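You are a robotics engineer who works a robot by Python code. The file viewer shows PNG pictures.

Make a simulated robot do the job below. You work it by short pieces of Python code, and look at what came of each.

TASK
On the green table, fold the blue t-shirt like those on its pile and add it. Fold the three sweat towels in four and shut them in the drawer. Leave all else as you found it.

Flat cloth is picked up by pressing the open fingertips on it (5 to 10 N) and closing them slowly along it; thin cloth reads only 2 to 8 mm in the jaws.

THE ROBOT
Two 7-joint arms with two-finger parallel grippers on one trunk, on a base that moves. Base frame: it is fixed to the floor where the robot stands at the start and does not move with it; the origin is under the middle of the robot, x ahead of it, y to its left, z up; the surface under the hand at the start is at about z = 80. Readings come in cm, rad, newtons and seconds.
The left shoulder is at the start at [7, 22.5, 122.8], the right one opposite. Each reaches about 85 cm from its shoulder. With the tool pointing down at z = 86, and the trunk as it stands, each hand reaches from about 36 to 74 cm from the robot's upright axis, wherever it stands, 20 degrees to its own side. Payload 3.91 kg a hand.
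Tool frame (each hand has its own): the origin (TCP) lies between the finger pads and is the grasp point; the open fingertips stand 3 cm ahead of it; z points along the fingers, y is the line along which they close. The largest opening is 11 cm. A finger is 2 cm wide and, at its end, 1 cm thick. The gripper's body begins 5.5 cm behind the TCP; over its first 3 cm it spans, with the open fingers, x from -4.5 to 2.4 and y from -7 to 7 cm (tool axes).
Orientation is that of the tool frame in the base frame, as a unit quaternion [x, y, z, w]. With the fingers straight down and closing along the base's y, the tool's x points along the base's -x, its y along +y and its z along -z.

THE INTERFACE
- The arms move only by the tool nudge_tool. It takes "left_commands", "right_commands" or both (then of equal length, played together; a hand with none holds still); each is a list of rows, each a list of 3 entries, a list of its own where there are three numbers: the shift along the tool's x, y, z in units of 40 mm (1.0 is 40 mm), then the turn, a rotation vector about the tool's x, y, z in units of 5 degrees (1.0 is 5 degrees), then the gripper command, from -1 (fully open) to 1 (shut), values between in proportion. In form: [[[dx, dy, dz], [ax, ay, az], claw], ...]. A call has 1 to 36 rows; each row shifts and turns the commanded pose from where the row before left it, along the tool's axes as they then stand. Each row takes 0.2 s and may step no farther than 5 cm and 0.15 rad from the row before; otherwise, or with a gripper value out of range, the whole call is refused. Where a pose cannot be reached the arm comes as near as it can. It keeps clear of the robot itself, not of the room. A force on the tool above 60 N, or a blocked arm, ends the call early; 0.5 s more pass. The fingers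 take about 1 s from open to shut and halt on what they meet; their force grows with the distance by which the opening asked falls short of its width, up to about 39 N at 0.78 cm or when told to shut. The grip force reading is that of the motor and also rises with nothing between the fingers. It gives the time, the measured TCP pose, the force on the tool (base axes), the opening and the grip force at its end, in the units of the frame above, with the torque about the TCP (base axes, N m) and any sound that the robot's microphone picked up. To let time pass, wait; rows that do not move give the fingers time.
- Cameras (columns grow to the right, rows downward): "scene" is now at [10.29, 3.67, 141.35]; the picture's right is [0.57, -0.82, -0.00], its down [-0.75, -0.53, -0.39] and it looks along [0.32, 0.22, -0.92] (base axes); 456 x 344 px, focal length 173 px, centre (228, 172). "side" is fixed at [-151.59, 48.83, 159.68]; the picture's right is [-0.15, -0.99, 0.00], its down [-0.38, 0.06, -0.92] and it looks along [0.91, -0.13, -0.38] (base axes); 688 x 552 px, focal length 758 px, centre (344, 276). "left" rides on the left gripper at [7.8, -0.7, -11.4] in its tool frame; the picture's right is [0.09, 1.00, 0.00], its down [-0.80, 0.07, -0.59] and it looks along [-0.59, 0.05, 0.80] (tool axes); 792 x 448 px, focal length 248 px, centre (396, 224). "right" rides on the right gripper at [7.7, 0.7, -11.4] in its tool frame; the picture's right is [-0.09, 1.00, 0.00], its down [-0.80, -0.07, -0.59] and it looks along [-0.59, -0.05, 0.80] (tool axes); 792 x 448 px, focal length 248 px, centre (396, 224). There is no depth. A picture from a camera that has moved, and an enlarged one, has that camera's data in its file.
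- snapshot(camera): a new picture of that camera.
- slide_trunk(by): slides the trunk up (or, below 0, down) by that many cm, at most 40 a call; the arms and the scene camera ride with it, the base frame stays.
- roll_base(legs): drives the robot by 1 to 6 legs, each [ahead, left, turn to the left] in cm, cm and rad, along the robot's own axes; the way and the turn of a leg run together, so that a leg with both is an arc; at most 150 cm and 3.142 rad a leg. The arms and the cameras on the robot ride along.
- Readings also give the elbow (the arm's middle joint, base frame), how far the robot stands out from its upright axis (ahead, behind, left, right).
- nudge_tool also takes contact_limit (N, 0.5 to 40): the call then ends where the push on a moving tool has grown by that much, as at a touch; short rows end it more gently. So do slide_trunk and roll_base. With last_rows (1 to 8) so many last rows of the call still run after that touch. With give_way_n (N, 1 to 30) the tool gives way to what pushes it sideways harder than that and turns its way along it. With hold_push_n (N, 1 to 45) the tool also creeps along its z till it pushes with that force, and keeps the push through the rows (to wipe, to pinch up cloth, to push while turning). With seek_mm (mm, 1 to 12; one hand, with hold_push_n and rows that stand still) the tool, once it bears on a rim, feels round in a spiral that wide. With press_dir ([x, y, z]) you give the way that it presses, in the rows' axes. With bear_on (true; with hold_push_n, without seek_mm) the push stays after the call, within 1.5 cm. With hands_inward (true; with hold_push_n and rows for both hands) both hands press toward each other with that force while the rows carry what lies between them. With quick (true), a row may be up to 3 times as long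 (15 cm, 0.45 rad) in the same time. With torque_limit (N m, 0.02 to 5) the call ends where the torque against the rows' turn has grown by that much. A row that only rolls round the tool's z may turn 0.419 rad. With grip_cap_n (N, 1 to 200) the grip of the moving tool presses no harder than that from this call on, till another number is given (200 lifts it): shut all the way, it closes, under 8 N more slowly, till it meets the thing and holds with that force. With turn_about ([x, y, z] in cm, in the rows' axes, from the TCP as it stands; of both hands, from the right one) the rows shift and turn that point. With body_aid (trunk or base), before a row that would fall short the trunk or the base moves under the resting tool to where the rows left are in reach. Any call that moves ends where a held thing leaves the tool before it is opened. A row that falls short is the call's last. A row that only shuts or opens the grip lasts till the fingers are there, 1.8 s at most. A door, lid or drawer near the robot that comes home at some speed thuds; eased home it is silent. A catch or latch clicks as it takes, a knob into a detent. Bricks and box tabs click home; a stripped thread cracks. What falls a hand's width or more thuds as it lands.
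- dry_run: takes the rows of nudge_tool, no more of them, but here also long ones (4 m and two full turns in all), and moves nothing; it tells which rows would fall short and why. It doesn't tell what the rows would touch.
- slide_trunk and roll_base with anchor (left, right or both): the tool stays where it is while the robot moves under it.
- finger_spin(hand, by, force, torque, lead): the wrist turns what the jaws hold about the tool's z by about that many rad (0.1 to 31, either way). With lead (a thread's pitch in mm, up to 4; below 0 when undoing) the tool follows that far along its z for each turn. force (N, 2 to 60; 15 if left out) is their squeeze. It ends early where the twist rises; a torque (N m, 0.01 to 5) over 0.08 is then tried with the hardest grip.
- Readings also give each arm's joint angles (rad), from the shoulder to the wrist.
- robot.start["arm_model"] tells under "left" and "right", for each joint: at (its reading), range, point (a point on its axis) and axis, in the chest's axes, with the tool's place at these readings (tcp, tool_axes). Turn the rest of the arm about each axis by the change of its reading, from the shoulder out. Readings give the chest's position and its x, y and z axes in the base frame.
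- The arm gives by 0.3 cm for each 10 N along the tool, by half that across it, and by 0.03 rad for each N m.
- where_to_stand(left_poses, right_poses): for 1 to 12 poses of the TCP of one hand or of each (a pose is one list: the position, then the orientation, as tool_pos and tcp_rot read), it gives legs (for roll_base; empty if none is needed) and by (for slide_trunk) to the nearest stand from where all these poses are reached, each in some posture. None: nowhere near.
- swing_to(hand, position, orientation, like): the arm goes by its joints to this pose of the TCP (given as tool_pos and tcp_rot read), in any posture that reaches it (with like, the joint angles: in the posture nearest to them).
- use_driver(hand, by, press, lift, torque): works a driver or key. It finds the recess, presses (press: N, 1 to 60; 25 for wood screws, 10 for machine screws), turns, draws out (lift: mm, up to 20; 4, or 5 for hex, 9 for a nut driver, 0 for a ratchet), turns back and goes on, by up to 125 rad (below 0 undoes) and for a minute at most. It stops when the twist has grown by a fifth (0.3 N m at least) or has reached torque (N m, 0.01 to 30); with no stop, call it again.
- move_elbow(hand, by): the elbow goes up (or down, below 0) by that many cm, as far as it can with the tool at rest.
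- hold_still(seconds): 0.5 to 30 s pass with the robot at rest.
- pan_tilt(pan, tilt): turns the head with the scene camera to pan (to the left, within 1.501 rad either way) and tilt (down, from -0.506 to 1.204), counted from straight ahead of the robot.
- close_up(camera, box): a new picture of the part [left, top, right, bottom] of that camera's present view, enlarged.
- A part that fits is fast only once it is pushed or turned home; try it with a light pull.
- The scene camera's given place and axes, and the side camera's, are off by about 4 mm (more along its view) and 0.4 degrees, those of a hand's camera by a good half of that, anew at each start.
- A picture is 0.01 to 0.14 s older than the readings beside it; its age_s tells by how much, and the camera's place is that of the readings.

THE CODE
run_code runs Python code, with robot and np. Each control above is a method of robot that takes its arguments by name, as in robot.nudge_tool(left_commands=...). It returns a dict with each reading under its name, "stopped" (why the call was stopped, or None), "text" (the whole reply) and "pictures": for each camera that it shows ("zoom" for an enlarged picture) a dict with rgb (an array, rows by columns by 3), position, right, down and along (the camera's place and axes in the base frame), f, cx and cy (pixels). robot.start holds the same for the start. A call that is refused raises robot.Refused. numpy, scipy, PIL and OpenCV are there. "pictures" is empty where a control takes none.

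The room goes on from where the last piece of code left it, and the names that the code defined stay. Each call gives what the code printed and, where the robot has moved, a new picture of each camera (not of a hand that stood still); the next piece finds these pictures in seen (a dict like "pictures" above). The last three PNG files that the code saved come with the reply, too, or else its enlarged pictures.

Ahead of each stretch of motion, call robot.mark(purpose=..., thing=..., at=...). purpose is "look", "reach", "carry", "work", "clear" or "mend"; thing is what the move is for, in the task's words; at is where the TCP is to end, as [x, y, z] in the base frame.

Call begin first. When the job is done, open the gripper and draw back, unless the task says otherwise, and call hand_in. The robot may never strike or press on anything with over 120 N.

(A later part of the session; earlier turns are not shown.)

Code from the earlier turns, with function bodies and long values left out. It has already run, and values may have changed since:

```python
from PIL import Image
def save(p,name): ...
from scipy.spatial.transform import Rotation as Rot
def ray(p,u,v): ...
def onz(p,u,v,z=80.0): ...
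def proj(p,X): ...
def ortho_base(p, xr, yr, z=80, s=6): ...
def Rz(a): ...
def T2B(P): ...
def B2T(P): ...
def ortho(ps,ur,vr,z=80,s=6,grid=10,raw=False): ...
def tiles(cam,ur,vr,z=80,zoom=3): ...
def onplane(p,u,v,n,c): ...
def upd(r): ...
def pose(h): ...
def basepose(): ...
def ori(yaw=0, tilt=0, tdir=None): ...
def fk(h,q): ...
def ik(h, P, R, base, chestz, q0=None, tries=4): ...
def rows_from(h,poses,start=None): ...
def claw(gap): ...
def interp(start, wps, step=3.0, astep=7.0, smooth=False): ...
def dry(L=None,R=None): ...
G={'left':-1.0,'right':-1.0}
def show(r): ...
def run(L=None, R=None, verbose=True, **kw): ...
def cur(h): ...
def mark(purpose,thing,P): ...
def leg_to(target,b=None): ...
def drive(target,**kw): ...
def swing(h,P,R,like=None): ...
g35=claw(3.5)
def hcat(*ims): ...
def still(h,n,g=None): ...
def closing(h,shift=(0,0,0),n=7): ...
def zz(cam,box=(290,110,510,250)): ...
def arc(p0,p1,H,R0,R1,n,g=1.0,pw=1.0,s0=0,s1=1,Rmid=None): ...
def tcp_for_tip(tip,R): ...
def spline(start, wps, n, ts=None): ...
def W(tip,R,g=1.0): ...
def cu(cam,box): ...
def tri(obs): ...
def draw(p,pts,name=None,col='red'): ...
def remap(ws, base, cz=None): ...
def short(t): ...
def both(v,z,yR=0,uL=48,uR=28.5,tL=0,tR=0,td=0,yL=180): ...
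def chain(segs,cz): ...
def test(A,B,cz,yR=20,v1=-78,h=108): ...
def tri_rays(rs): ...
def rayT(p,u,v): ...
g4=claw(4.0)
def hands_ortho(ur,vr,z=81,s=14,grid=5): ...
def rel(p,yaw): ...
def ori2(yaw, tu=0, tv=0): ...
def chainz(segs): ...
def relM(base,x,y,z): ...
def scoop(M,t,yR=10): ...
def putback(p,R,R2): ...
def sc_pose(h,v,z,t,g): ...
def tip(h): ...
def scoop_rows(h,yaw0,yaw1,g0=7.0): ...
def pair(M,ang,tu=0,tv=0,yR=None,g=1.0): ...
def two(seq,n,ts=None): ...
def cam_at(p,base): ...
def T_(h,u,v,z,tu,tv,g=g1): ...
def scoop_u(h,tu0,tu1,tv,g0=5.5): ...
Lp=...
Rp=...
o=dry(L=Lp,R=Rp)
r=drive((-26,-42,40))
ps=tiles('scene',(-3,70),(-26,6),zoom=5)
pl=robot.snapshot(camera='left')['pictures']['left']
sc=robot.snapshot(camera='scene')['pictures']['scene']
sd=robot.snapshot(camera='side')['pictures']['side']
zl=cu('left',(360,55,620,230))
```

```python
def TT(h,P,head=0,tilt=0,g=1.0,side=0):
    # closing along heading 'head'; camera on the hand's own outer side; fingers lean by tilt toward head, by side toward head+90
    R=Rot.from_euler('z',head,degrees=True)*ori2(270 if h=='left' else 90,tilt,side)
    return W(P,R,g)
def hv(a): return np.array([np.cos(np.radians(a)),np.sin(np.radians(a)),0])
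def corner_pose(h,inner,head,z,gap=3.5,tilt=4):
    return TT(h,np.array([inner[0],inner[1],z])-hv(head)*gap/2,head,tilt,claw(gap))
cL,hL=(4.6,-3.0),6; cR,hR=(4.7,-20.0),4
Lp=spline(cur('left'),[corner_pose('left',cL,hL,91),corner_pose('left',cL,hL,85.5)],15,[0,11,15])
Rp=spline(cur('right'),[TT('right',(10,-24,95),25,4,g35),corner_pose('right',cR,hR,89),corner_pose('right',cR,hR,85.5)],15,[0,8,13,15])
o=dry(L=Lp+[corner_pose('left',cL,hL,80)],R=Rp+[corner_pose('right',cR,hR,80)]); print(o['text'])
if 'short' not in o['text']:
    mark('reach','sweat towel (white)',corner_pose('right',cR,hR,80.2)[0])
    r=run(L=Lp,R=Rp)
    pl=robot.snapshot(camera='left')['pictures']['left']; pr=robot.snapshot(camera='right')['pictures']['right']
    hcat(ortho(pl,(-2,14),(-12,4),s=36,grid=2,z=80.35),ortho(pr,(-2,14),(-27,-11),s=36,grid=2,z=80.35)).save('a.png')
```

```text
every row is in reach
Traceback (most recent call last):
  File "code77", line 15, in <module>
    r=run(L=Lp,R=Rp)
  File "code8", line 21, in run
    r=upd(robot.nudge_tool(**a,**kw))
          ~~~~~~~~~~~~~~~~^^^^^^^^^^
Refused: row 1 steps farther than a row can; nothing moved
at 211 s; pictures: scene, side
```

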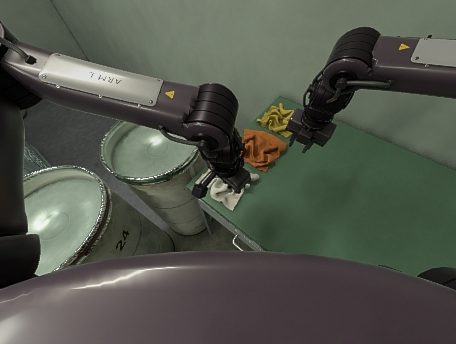

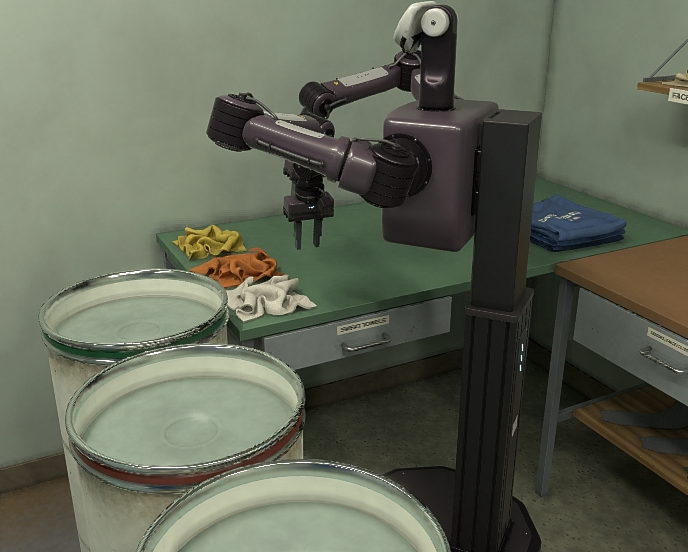

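```python
def maxstep(h,path):
    rows=rows_from(h,path); return max(np.linalg.norm(x[0])*4 for x in rows),max(np.linalg.norm(x[1])*5 for x in rows)
def plan(Lw=None,Rw=None,ts=None,step=3.6,astep=8.0,nmin=3):
    hs=[(h,w) for h,w in(('left',Lw),('right',Rw)) if w is not None]
    if ts is None:
        ds=[]
        for h,w in hs:
            pts=[cur(h)]+list(w)
            ds.append([max(np.linalg.norm(np.array(b[0])-a[0])/step,np.degrees((a[1].inv()*b[1]).magnitude())/astep,0.7) for a,b in zip(pts[:-1],pts[1:])])
        ts=np.r_[0,np.cumsum(np.max(ds,axis=0))]
    for n in range(nmin,37):
        out={h:spline(cur(h),w,n,ts) for h,w in hs}
        ms=[maxstep(h,out[h]) for h in out]
        if max(m[0] for m in ms)<=step*1.15 and max(m[1] for m in ms)<=astep+.2: break
    return out.get('left'),out.get('right')
def go(Lw=None,Rw=None,ts=None,step=3.6,astep=8.0,nmin=3,thenL=(),thenR=(),verbose=True,**kw):
    Lp,Rp=plan(Lw,Rw,ts,step,astep,nmin)
    t=dry(L=None if Lp is None else (Lp+list(thenL))[:36],R=None if Rp is None else (Rp+list(thenR))[:36])['text']
    if 'every row' not in t: raise RuntimeError(t)
    return run(L=Lp,R=Rp,verbose=verbose,**kw)
mark('reach','sweat towel (white)',corner_pose('right',cR,hR,80.2)[0])
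r=go([TT('left',(3.5,-7,93),25,4,g35),corner_pose('left',cL,hL,89),corner_pose('left',cL,hL,85.5)],[TT('right',(10,-24,95),25,4,g35),corner_pose('right',cR,hR,89),corner_pose('right',cR,hR,85.5)],thenL=[corner_pose('left',cL,hL,80)],thenR=[corner_pose('right',cR,hR,80)])
pl=robot.snapshot(camera='left')['pictures']['left']; pr=robot.snapshot(camera='right')['pictures']['right']
hcat(ortho(pl,(-2,14),(-12,4),s=36,grid=2,z=80.35),ortho(pr,(-2,14),(-27,-11),s=36,grid=2,z=80.35)).save('a.png')
```

```text
t=214.6 stopped=None base=[-25.73 -40.98  38.42] chest=122.8
 left p=[ 2.74 -3.22 88.44] yaw=-84 z=[ 0.07  0.   -1.  ] F=[-0.22  0.29 -1.2 ] gap=3.56 gf=0.1 q=[ 1.87  0.5  -2.21  1.85 -0.97  0.07  0.74] elb=[-21.88   7.18 129.44]
 right p=[  2.86 -20.35  88.34] yaw=94 z=[ 0.06  0.   -1.  ] F=[ 0.03 -0.22  0.  ] gap=3.52 gf=0.0 q=[ 1.74  0.18 -2.01  1.97 -1.17 -0.05  2.35] elb=[ 18.89 -39.28 127.25]
  >left joints allow a turn about the tool's z of: [3.84, -2.443]
  >right joints allow a turn about the tool's z of: [0.698, -4.538]
at 215 s; pictures: scene, right, left, side, a.png
```

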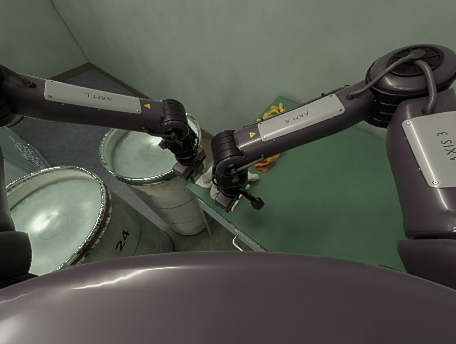

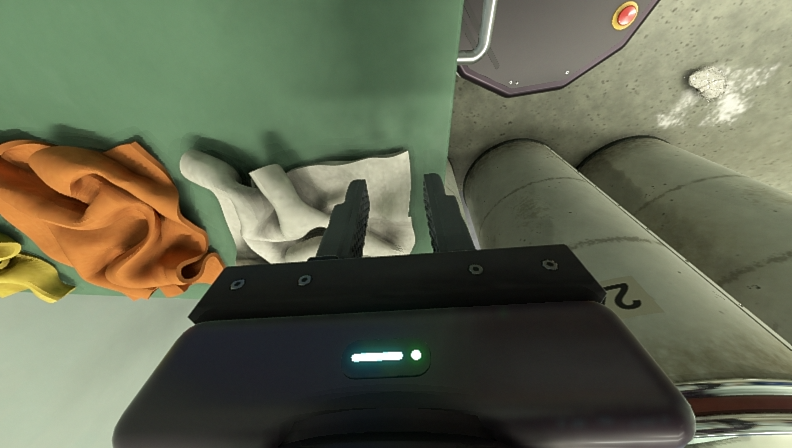

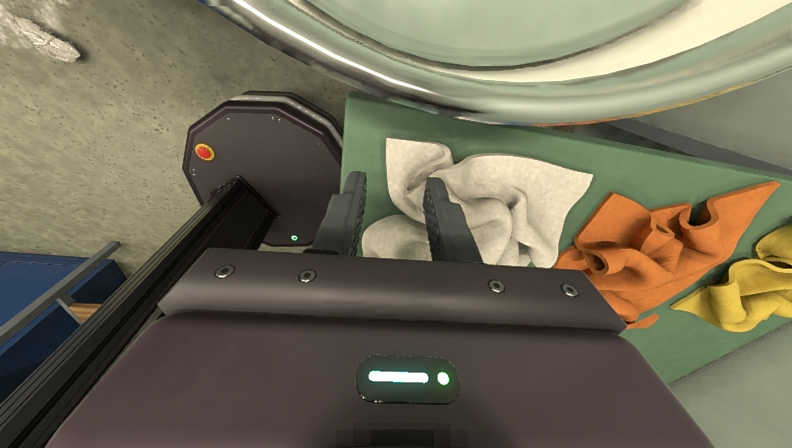

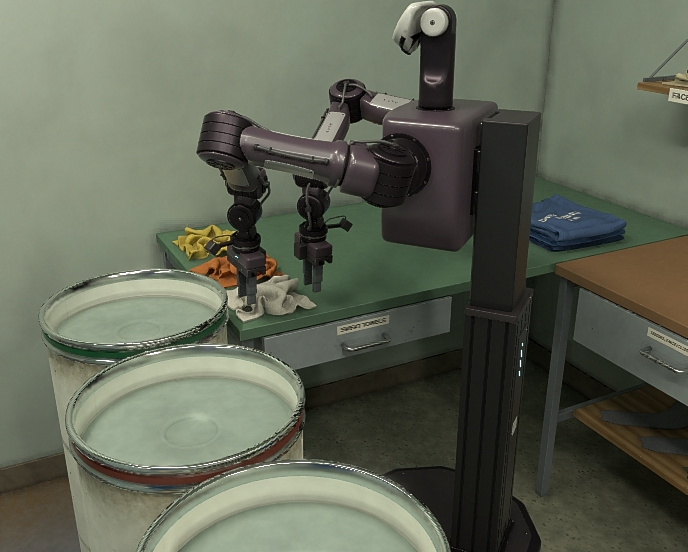

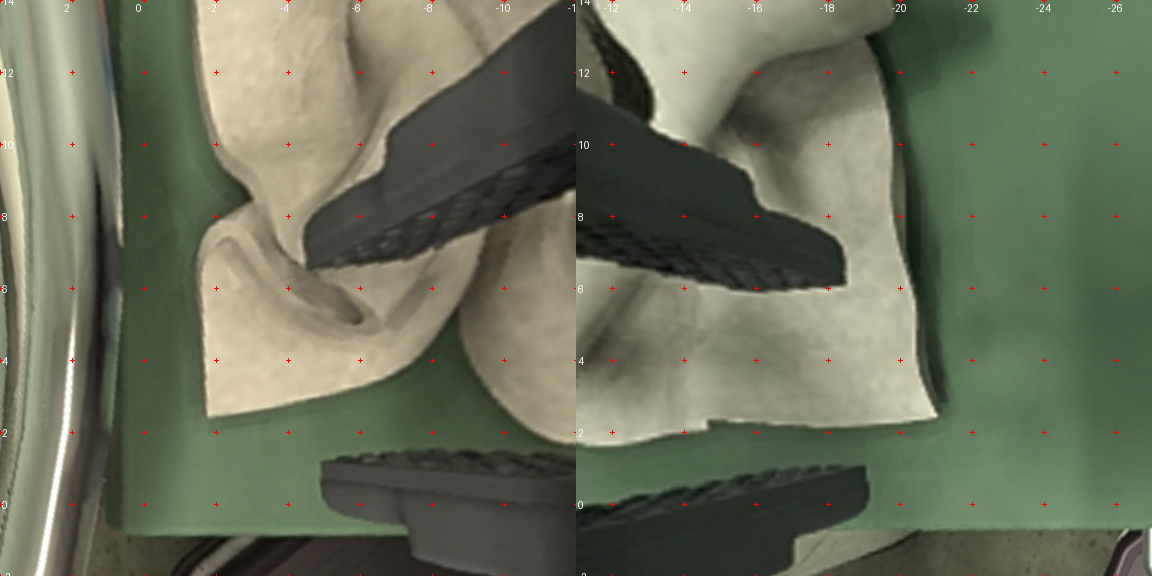

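```python
def sweep_rows(h,head,gap0,t0=4,t1=9,endgap=0.8,side=0):
    p=tip(h); inner=p+hv(head)*gap0/2
    gaps=list(np.arange(gap0-0.6,1.15,-0.6)); geo=[gap0,gap0]+gaps+[endgap]; cl=[claw(x) for x in gaps]+[1.0,1.0,1.0]; rows=[]
    for k,(ga,c) in enumerate(zip(geo,cl)):
        s=(k+1)/len(geo); rows.append(TT(h,inner-hv(head)*ga/2,head,t0+(t1-t0)*s,c,side))
    return rows+[rows[-1]]*2
def grab_corners(cL,hL,cR,hR,gap=3.5,push=6):
    Lp=interp(cur('left'),[corner_pose('left',cL,hL,80.8,gap)+(4,)]);Rp=interp(cur('right'),[corner_pose('right',cR,hR,80.8,gap)+(4,)])
    run(L=Lp,R=Rp,verbose=False)
    r=run(L=still('left',4),R=still('right',4),hold_push_n=push)
    a=hcat(zz('left'),zz('right'))
    if min(r['left_ft_force'][2],r['right_ft_force'][2])>2:
        r=run(L=sweep_rows('left',hL,gap),R=sweep_rows('right',hR,gap),hold_push_n=push)
    b=hcat(zz('left'),zz('right')); o=Image.new('RGB',(a.size[0],2*a.size[1]));o.paste(a,(0,0));o.paste(b,(0,a.size[1]));o.save('a.png')
    return r
cL=(4.7,-2.75);cR=(4.7,-19.6);hR=2
r=grab_corners(cL,hL,cR,hR)
```

```text
t=217.4 stopped=None base=[-25.73 -40.98  38.42] chest=122.8
 left p=[ 2.89 -3.03 83.67] yaw=-84 z=[ 0.07  0.01 -1.  ] F=[-0.32 -0.63  4.  ] gap=3.53 gf=0.0 q=[ 1.75  0.46 -2.25  1.77 -0.91 -0.    0.7 ] elb=[-20.09   7.27 126.54]
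 right p=[  2.96 -19.38  83.29] yaw=92 z=[ 0.07  0.   -1.  ] F=[-0.63  0.32  3.6 ] gap=3.52 gf=0.0 q=[ 1.63  0.13 -2.08  1.85 -1.12 -0.13  2.32] elb=[ 18.7  -37.64 123.58]
  >left joints allow a turn about the tool's z of: [3.84, -2.443]
  >right joints allow a turn about the tool's z of: [0.698, -5.585]
t=219.3 stopped=None base=[-25.73 -40.97  38.42] chest=122.8
 left p=[ 3.95 -2.87 83.28] yaw=-84 z=[ 0.16  0.01 -0.99] F=[0.03 0.73 3.  ] gap=0.03 gf=15.4 q=[ 1.73  0.49 -2.24  1.78 -0.84 -0.07  0.68] elb=[-20.92   7.65 126.19]
 right p=[  4.01 -19.44  83.17] yaw=92 z=[ 0.16  0.   -0.99] F=[-1.26  0.64  6.7 ] gap=0.25 gf=30.7 q=[ 1.64  0.09 -2.1   1.84 -1.16 -0.18  2.36] elb=[ 17.53 -36.55 123.81]
  >left joints allow a turn about the tool's z of: [3.84, -2.618]
  >right joints allow a turn about the tool's z of: [0.698, -3.316]
at 219 s; pictures: scene, right, left, side, a.png
```

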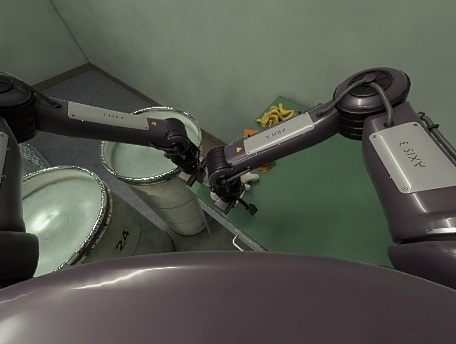

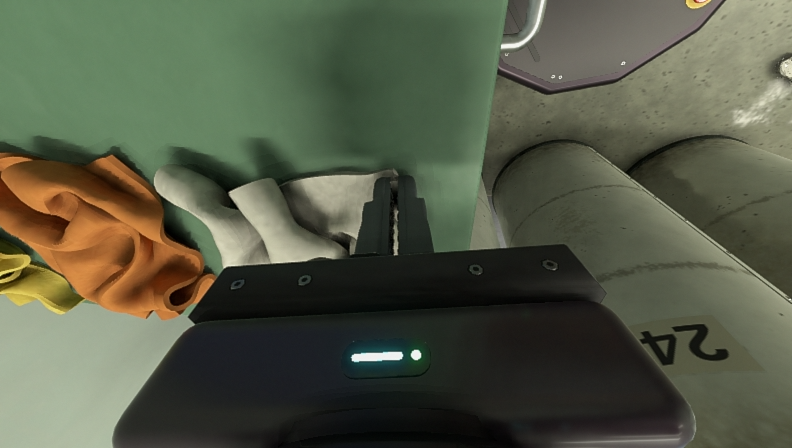

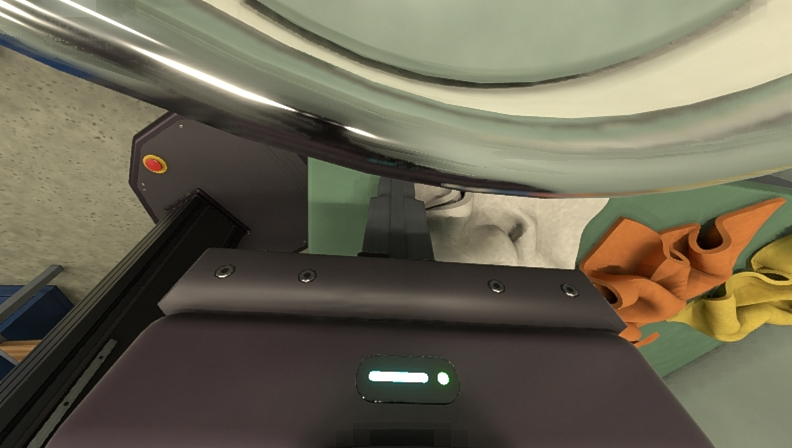

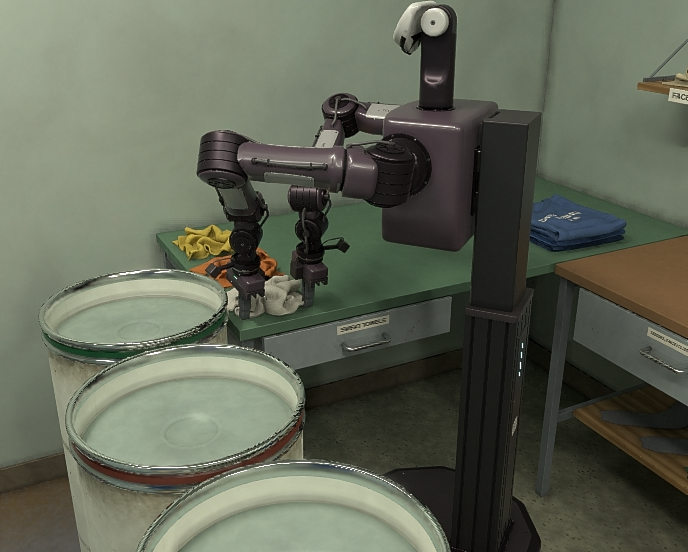

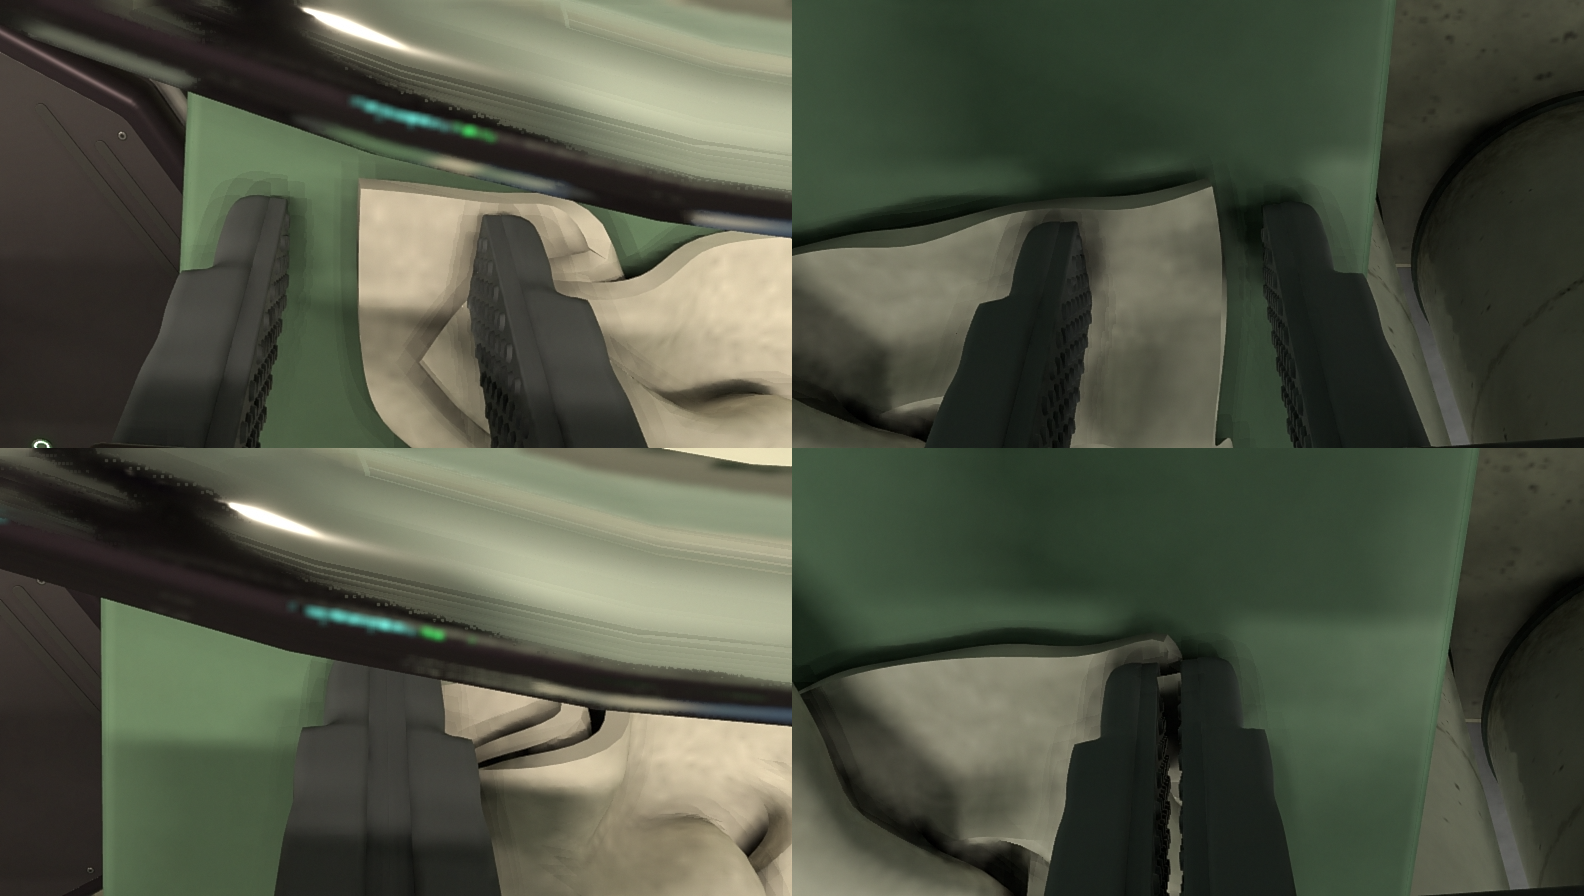

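```python
p=tip('left')
mark('mend','sweat towel (white)',p+[0,-2,9])
r=go([TT('left',p+[-0.3,0,3],6,6,g4),TT('left',p+[0,-2,7],6,2,g4)],None,nmin=5)
zl=cu('left',(300,90,560,240)); save(zl,'b.png')
ortho(zl,(-2,16),(-14,2),s=36,grid=2,z=80.35).save('a.png')
save(cu('side',(215,265,325,335)),'c.png')
```

```text
t=220.8 stopped=None base=[-25.73 -40.98  38.42] chest=122.9
 left p=[ 4.37 -4.67 90.3 ] yaw=-84 z=[ 0.03  0.01 -1.  ] F=[ 0.13 -0.25 -0.5 ] gap=3.99 gf=0.0 q=[ 1.81  0.45 -2.08  1.78 -1.11  0.1   0.74] elb=[-20.04   6.74 128.39]
 right p=[  4.04 -19.43  83.18] yaw=92 z=[ 0.16  0.   -0.99] F=[-1.08 -0.69  6.1 ] gap=0.25 gf=30.7 q=[ 1.64  0.09 -2.1   1.84 -1.16 -0.18  2.36] elb=[ 17.59 -36.69 123.89]
  >left joints allow a turn about the tool's z of: [4.014, -2.269]
at 221 s; pictures: scene, left, side, b.png, a.png, c.png
```

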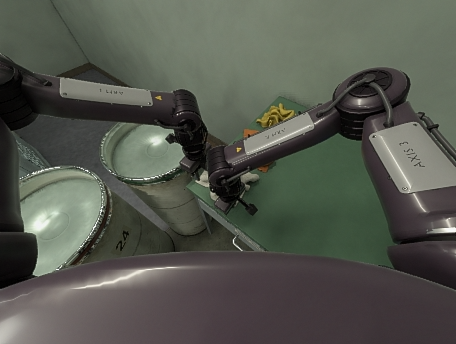

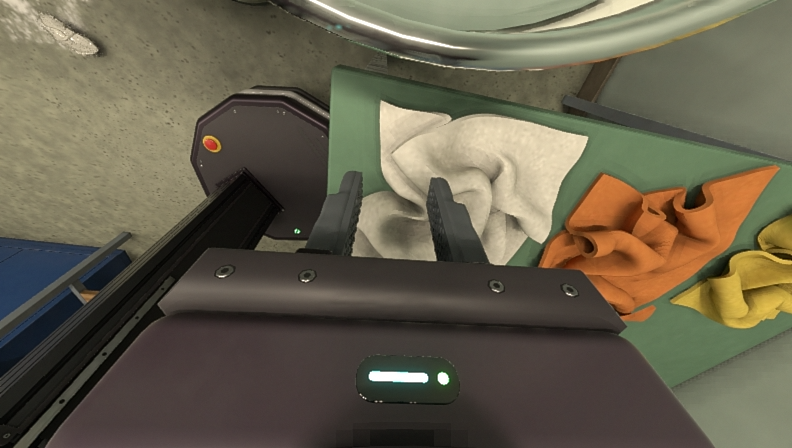

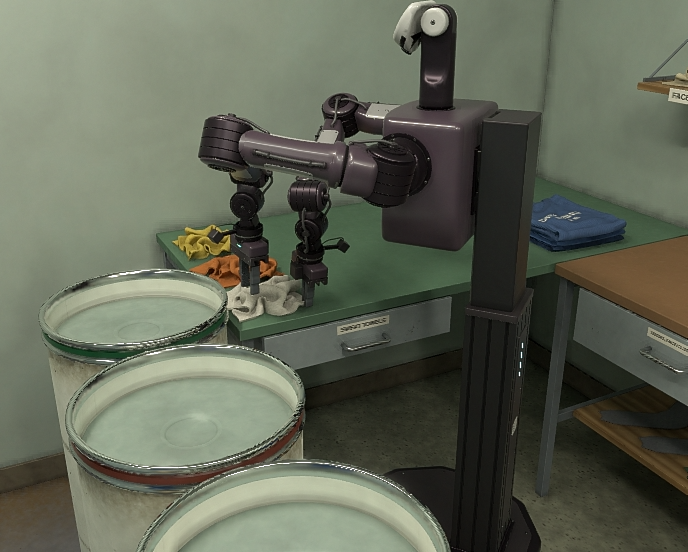

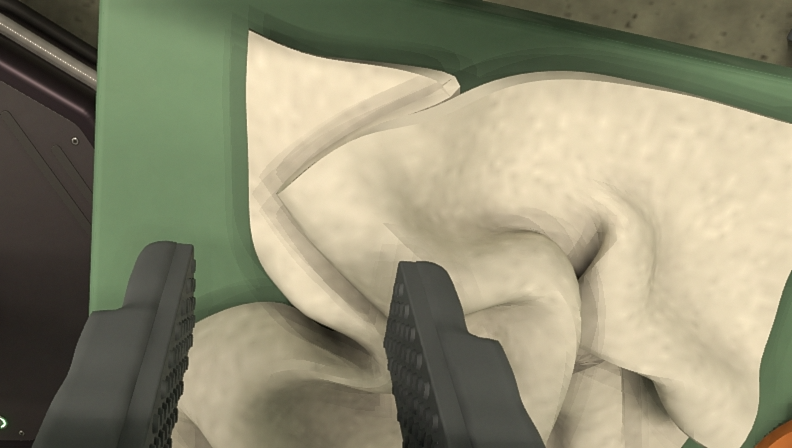

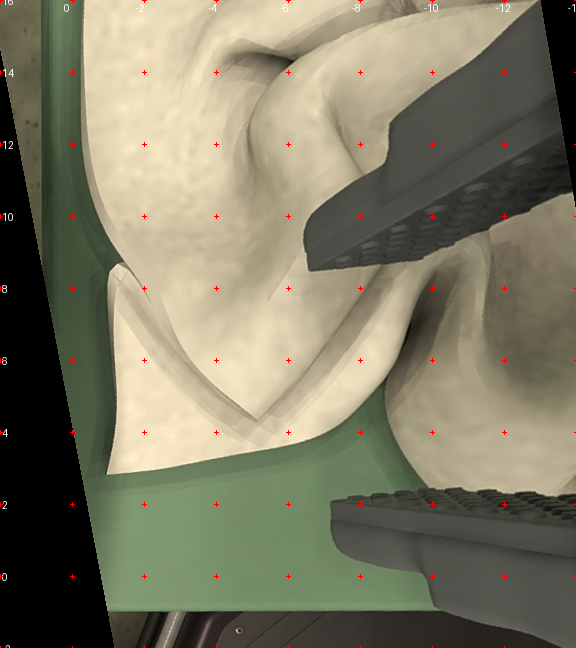

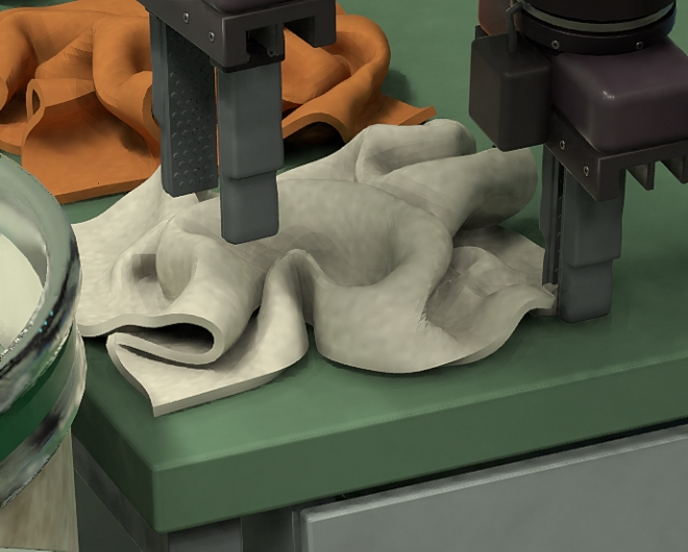

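```python
hL=-15; O=np.array([3.9,-2.1,0]); 
def at(gap,z,tilt,g=None): return TT('left',O+hv(hL)*gap/2+[0,0,z],hL,tilt,claw(gap) if g is None else g)
r=go([at(0.4,85,5),at(0.4,81.0,5)],None,nmin=7,verbose=False)
r=run(L=still('left',4),hold_push_n=4)
z0=tip('left')[2]
gs=[1.2,2.0,2.8,3.6,4.3,4.3,4.3,4.3]; geo=[0.4,0.4,1.2,2.0,2.8,3.6,4.3,4.3]
rows=[at(ga,z0+(ga-0.4)/2*np.sin(np.radians(5)),5,claw(c)) for ga,c in zip(geo,gs)]
r=run(L=rows,hold_push_n=4)
save(cu('side',(215,265,325,335)),'c.png'); zz('left').save('a.png')
```

```text
t=224.7 stopped=None base=[-25.73 -40.98  38.42] chest=122.8
 left p=[ 3.8  -2.33 83.45] yaw=-105 z=[ 0.08 -0.03 -1.  ] F=[ 0.22 -0.29  0.1 ] gap=0.36 gf=0.1 q=[ 1.72  0.48 -2.21  1.71 -0.9   0.04  0.28] elb=[-20.56   7.25 125.36]
 right p=[  4.04 -19.43  83.18] yaw=92 z=[ 0.16  0.   -0.99] F=[-1.77 -0.88  6.8 ] gap=0.25 gf=30.4 q=[ 1.64  0.09 -2.1   1.84 -1.16 -0.18  2.36] elb=[ 17.88 -36.38 123.63]
  >left joints allow a turn about the tool's z of: [3.491, -2.967]
t=227.1 stopped=None base=[-25.73 -40.98  38.42] chest=122.8
 left p=[ 5.75 -2.58 83.62] yaw=-105 z=[ 0.08 -0.02 -1.  ] F=[ 0.47 -0.79  2.2 ] gap=4.36 gf=0.1 q=[ 1.71  0.43 -2.19  1.64 -0.92  0.05  0.28] elb=[-18.96   6.79 125.3 ]
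 right p=[  4.05 -19.44  83.18] yaw=92 z=[ 0.16  0.   -0.99] F=[-1.17 -0.03  7.1 ] gap=0.25 gf=30.1 q=[ 1.64  0.09 -2.1   1.84 -1.16 -0.18  2.36] elb=[ 17.88 -36.38 123.63]
  >left joints allow a turn about the tool's z of: [3.491, -2.967]
at 227 s; pictures: scene, left, side, c.png, a.png
```

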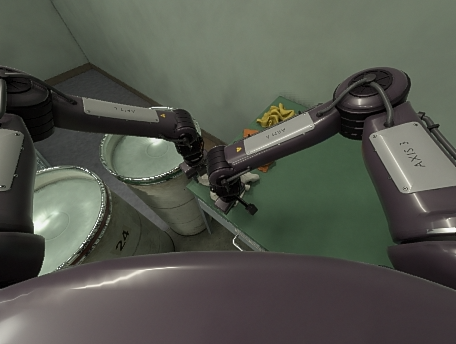

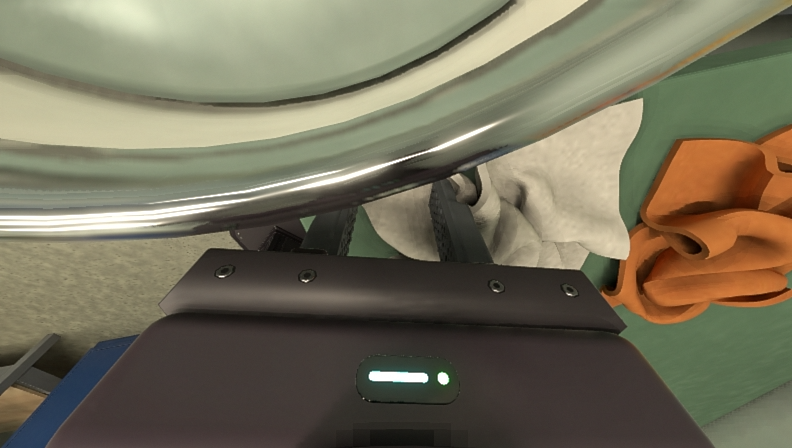

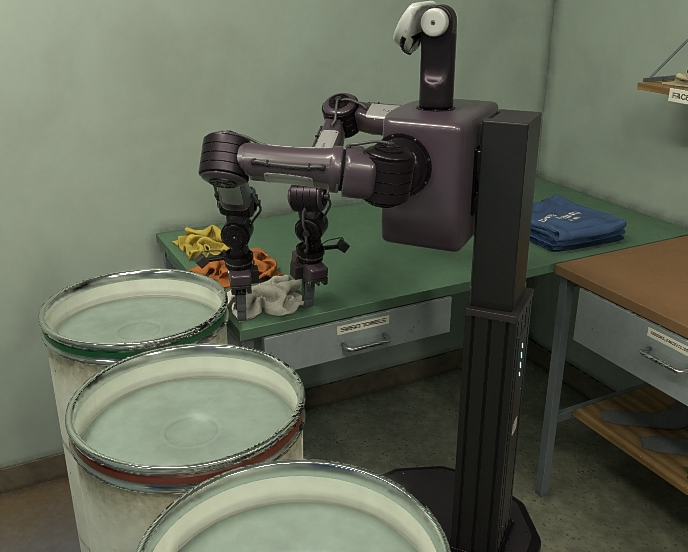

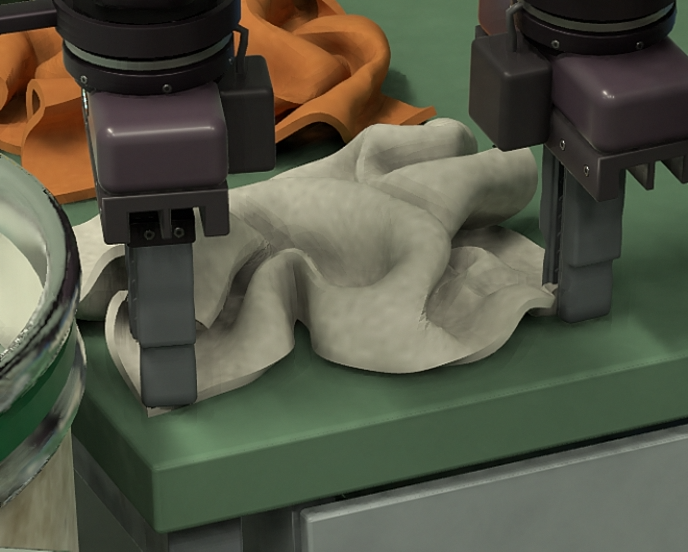

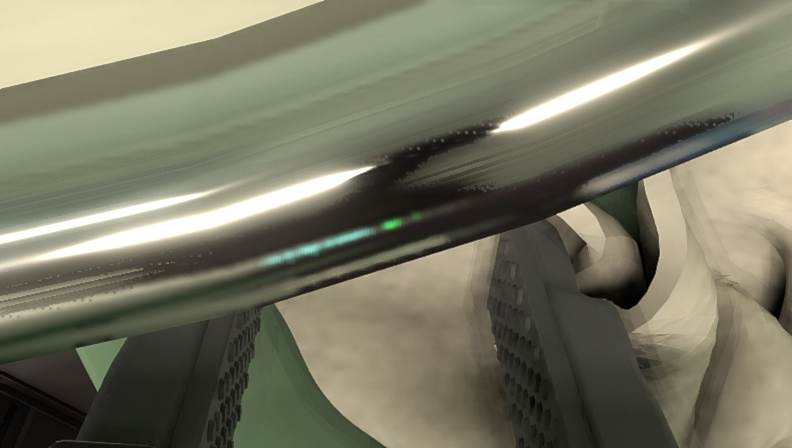

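```python
print(pose('left'),pose('right'))
cu('side',(215,265,325,335))
```

```text
(array([ 5.75, -2.58, 83.62]), Rotation.from_matrix(array([[ 0.26,  0.96,  0.08],
                            [ 0.96, -0.26, -0.02],
                            [ 0.  ,  0.08, -1.  ]]))) (array([  4.05, -19.44,  83.18]), Rotation.from_matrix(array([[ 0.03, -0.99,  0.16],
                            [-1.  , -0.03,  0.  ],
                            [ 0.  , -0.16, -0.99]])))
at 227 s; pictures: 518_zoom.png
```

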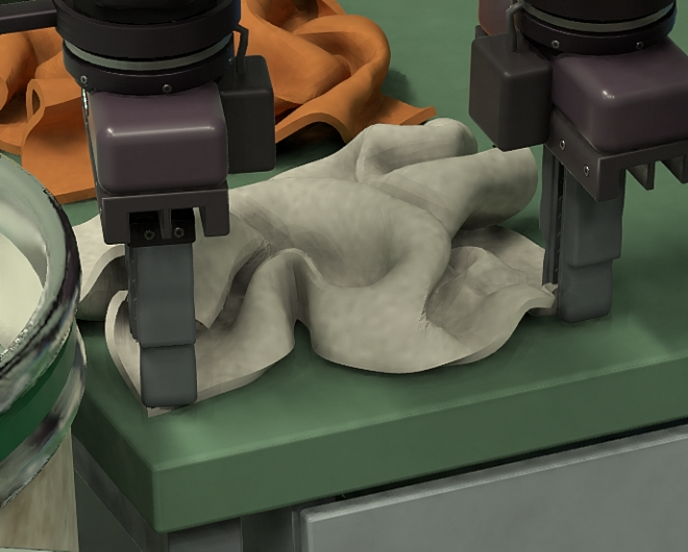

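```python
hcat(zz('left'),zz('right')).save('a.png')
```

```text
at 227 s; pictures: a.png
```

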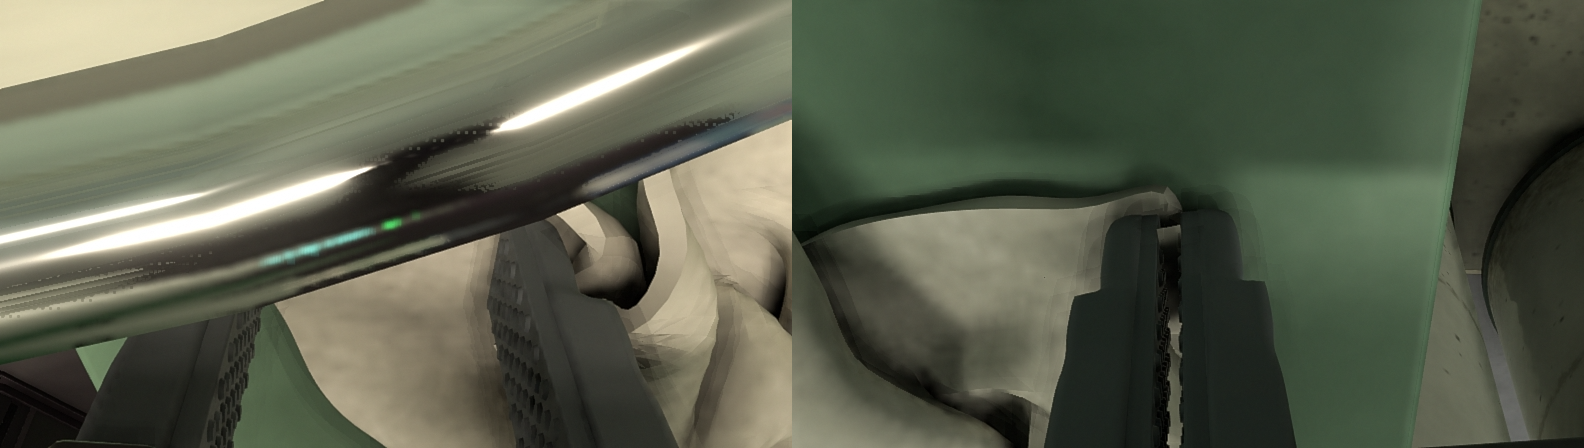

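```python
print(tip('left'),tip('right'),O,hL)
mark('reach','white sweat towel',(5.7,-2.6,83.3))
t=tip('left')
Lp=interp(cur('left'),[TT('left',[t[0],t[1],80.5],hL,1,G['left'])+(2,)])
Lp+=[Lp[-1]]*3
r=run(L=Lp,hold_push_n=7)
hcat(zz('left'),Image.fromarray(cu('side',(215,285,285,340))['rgb'])).save('a.png')
```

```text
[ 5.99 -2.63 80.63] [  4.52 -19.42  80.22] [ 3.9 -2.1  0. ] -15
t=228.3 stopped=None base=[-25.73 -40.98  38.42] chest=122.8
 left p=[ 6.04 -2.69 83.42] yaw=-105 z=[ 0.02 -0.01 -1.  ] F=[-0.16  0.16  6.1 ] gap=4.36 gf=0.0 q=[ 1.7   0.37 -2.2   1.58 -0.97  0.1   0.28] elb=[-17.34   5.78 125.31]
 right p=[  4.05 -19.44  83.18] yaw=92 z=[ 0.16  0.   -0.99] F=[-0.54 -0.03  6.5 ] gap=0.25 gf=30.4 q=[ 1.64  0.09 -2.1   1.84 -1.16 -0.18  2.36] elb=[ 17.88 -36.38 123.63]
  >left joints allow a turn about the tool's z of: [3.491, -2.967]
at 228 s; pictures: scene, left, side, a.png
```

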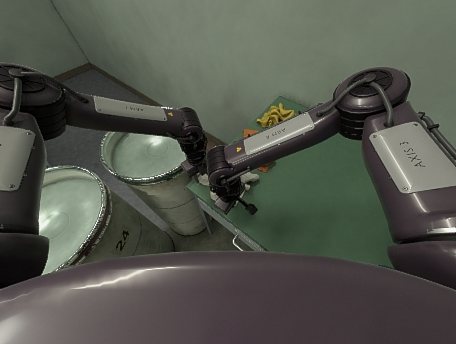

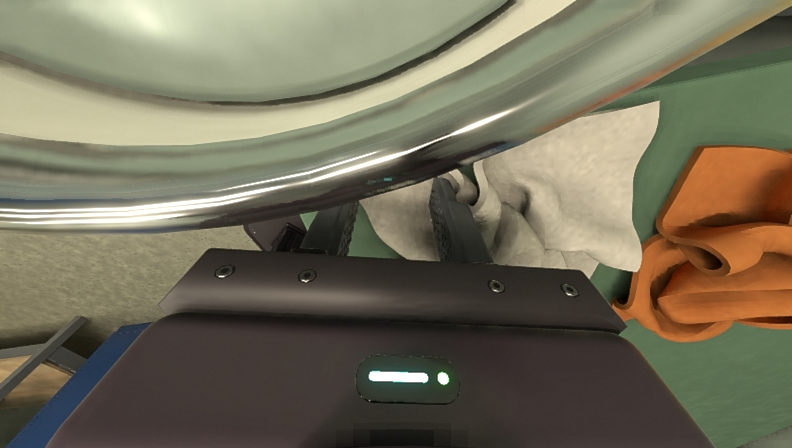

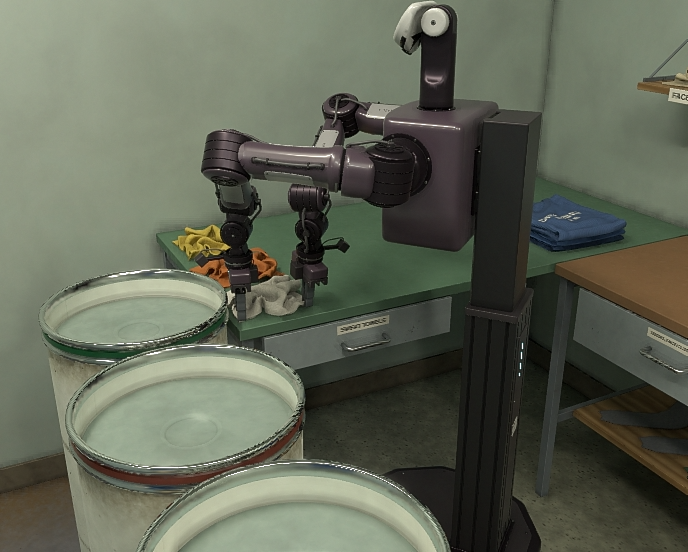

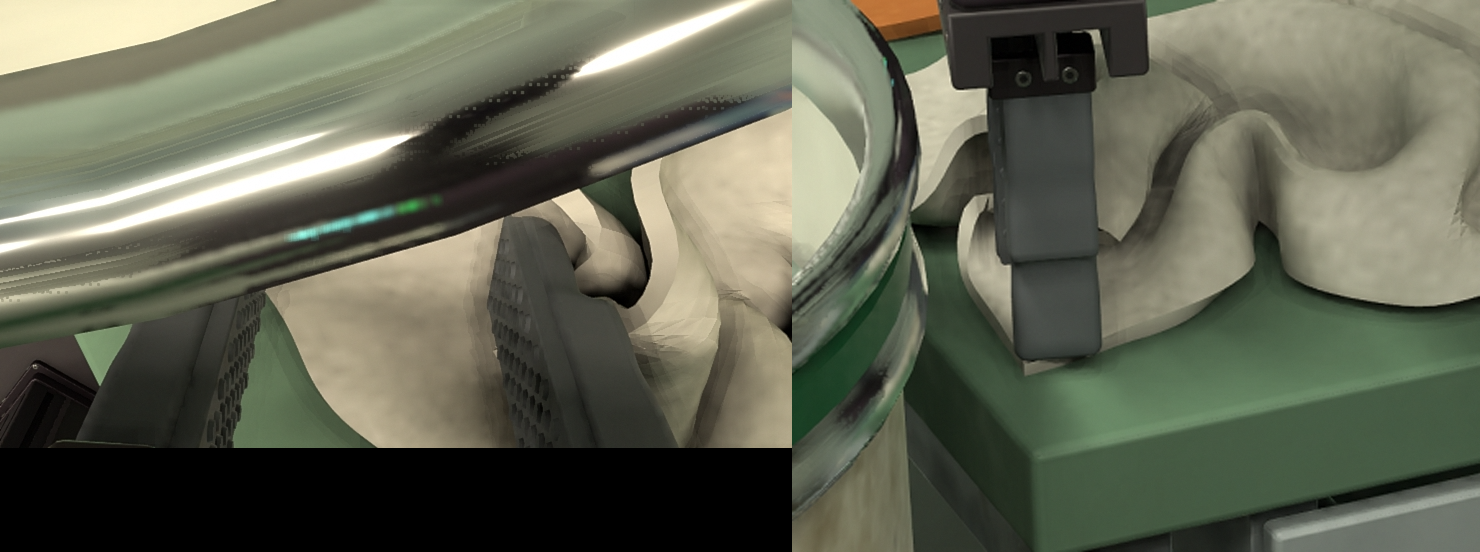

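```python
def pinch_rows(h,gap0,shift=(0,0,0)):
    p,R,g=cur(h); gaps=list(np.arange(gap0-0.6,1.25,-0.6)); cl=[claw(x) for x in gaps]+[1.0,1.0,1.0,1.0]
    n=len(gaps)+1
    return [(p+np.array(shift,float)*min(1,(k+1)/n),R,c) for k,c in enumerate(cl)]
r=run(L=pinch_rows('left',4.36),hold_push_n=7)
hcat(zz('left'),Image.fromarray(cu('side',(215,285,285,340))['rgb'])).save('a.png')
```

```text
t=236.5 stopped=None base=[-25.73 -40.98  38.42] chest=122.8
 left p=[ 6.08 -2.67 83.57] yaw=-105 z=[ 0.03 -0.01 -1.  ] F=[ 0.5 -0.7  6.9] gap=0.60 gf=11.8 q=[ 1.7   0.37 -2.19  1.58 -0.97  0.11  0.28] elb=[-17.51   5.95 125.34]
 right p=[  4.05 -19.44  83.18] yaw=92 z=[ 0.16  0.   -0.99] F=[-1.16  1.55  7.  ] gap=0.25 gf=30.9 q=[ 1.64  0.09 -2.1   1.84 -1.16 -0.18  2.36] elb=[ 17.88 -36.38 123.63]
  >left joints allow a turn about the tool's z of: [3.491, -2.967]
at 237 s; pictures: scene, left, side, a.png
```

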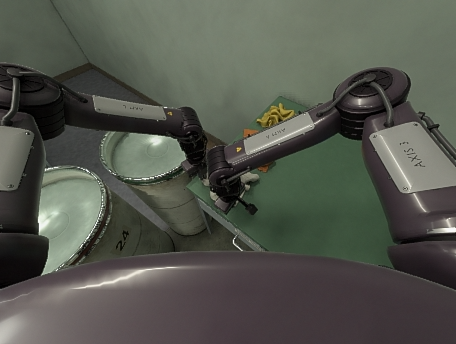

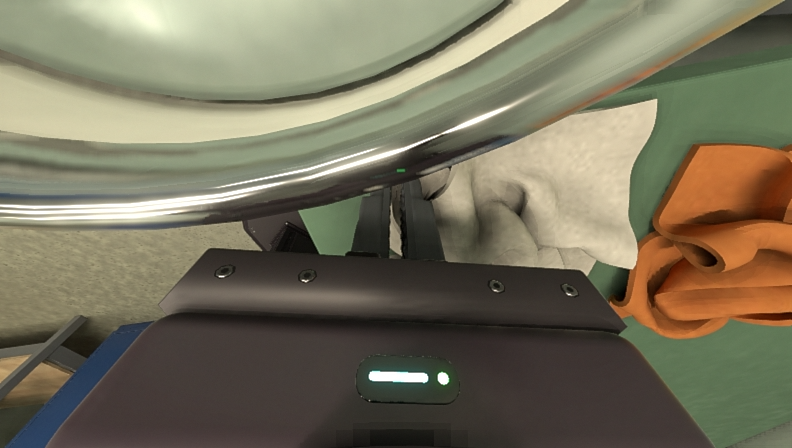

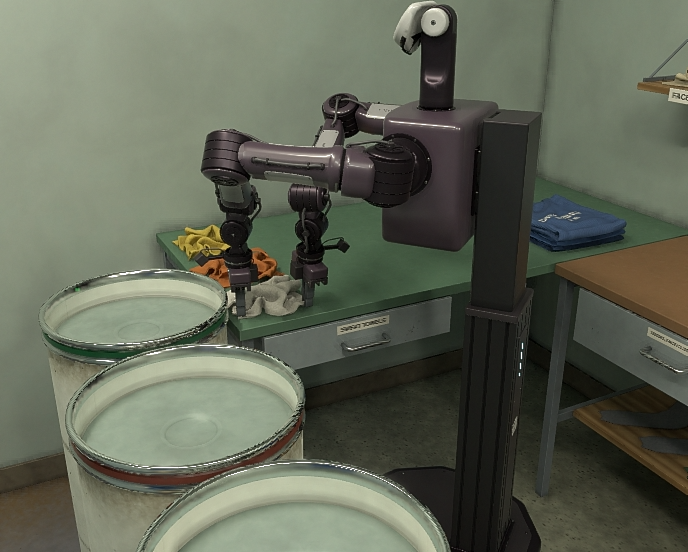

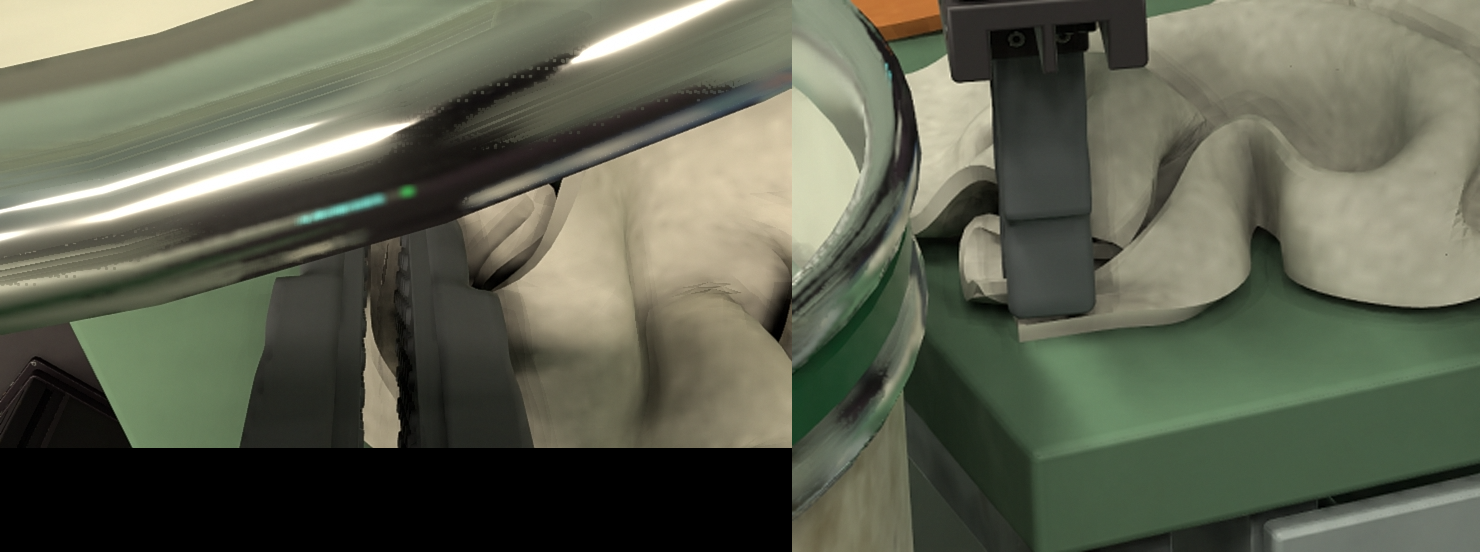

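```python
mark('carry','white sweat towel',(6,-18,95))
Lw=[TT('left',(6.1,-3.2,84),-12,1),TT('left',(6.0,-7,93),-5,0)]
Rw=[TT('right',(4.6,-20.5,84),2,7),TT('right',(5.5,-29,93),5,0)]
r=go(Lw,Rw,step=2.5)
hcat(zz('left'),zz('right')).save('a.png')
cu('side',(205,215,365,343))
```

```text
t=239.0 stopped=None base=[-25.73 -40.98  38.42] chest=122.8
 left p=[ 5.88 -7.18 95.69] yaw=-95 z=[-0.    0.01 -1.  ] F=[ 0.1   0.92 -0.2 ] gap=0.46 gf=6.2 q=[ 1.91  0.38 -2.01  1.77 -1.21  0.24  0.62] elb=[-18.65   5.   131.17]
 right p=[  5.71 -29.13  96.04] yaw=95 z=[ 0.  0. -1.] F=[-0.28  0.1   0.8 ] gap=0.24 gf=30.2 q=[ 1.98  0.56 -1.98  2.33 -1.2   0.11  2.3 ] elb=[ 22.01 -50.88 132.65]
  >left joints allow a turn about the tool's z of: [3.84, -2.443]
  >right joints allow a turn about the tool's z of: [0.698, -5.411]
at 239 s; pictures: scene, right, left, side, a.png
```

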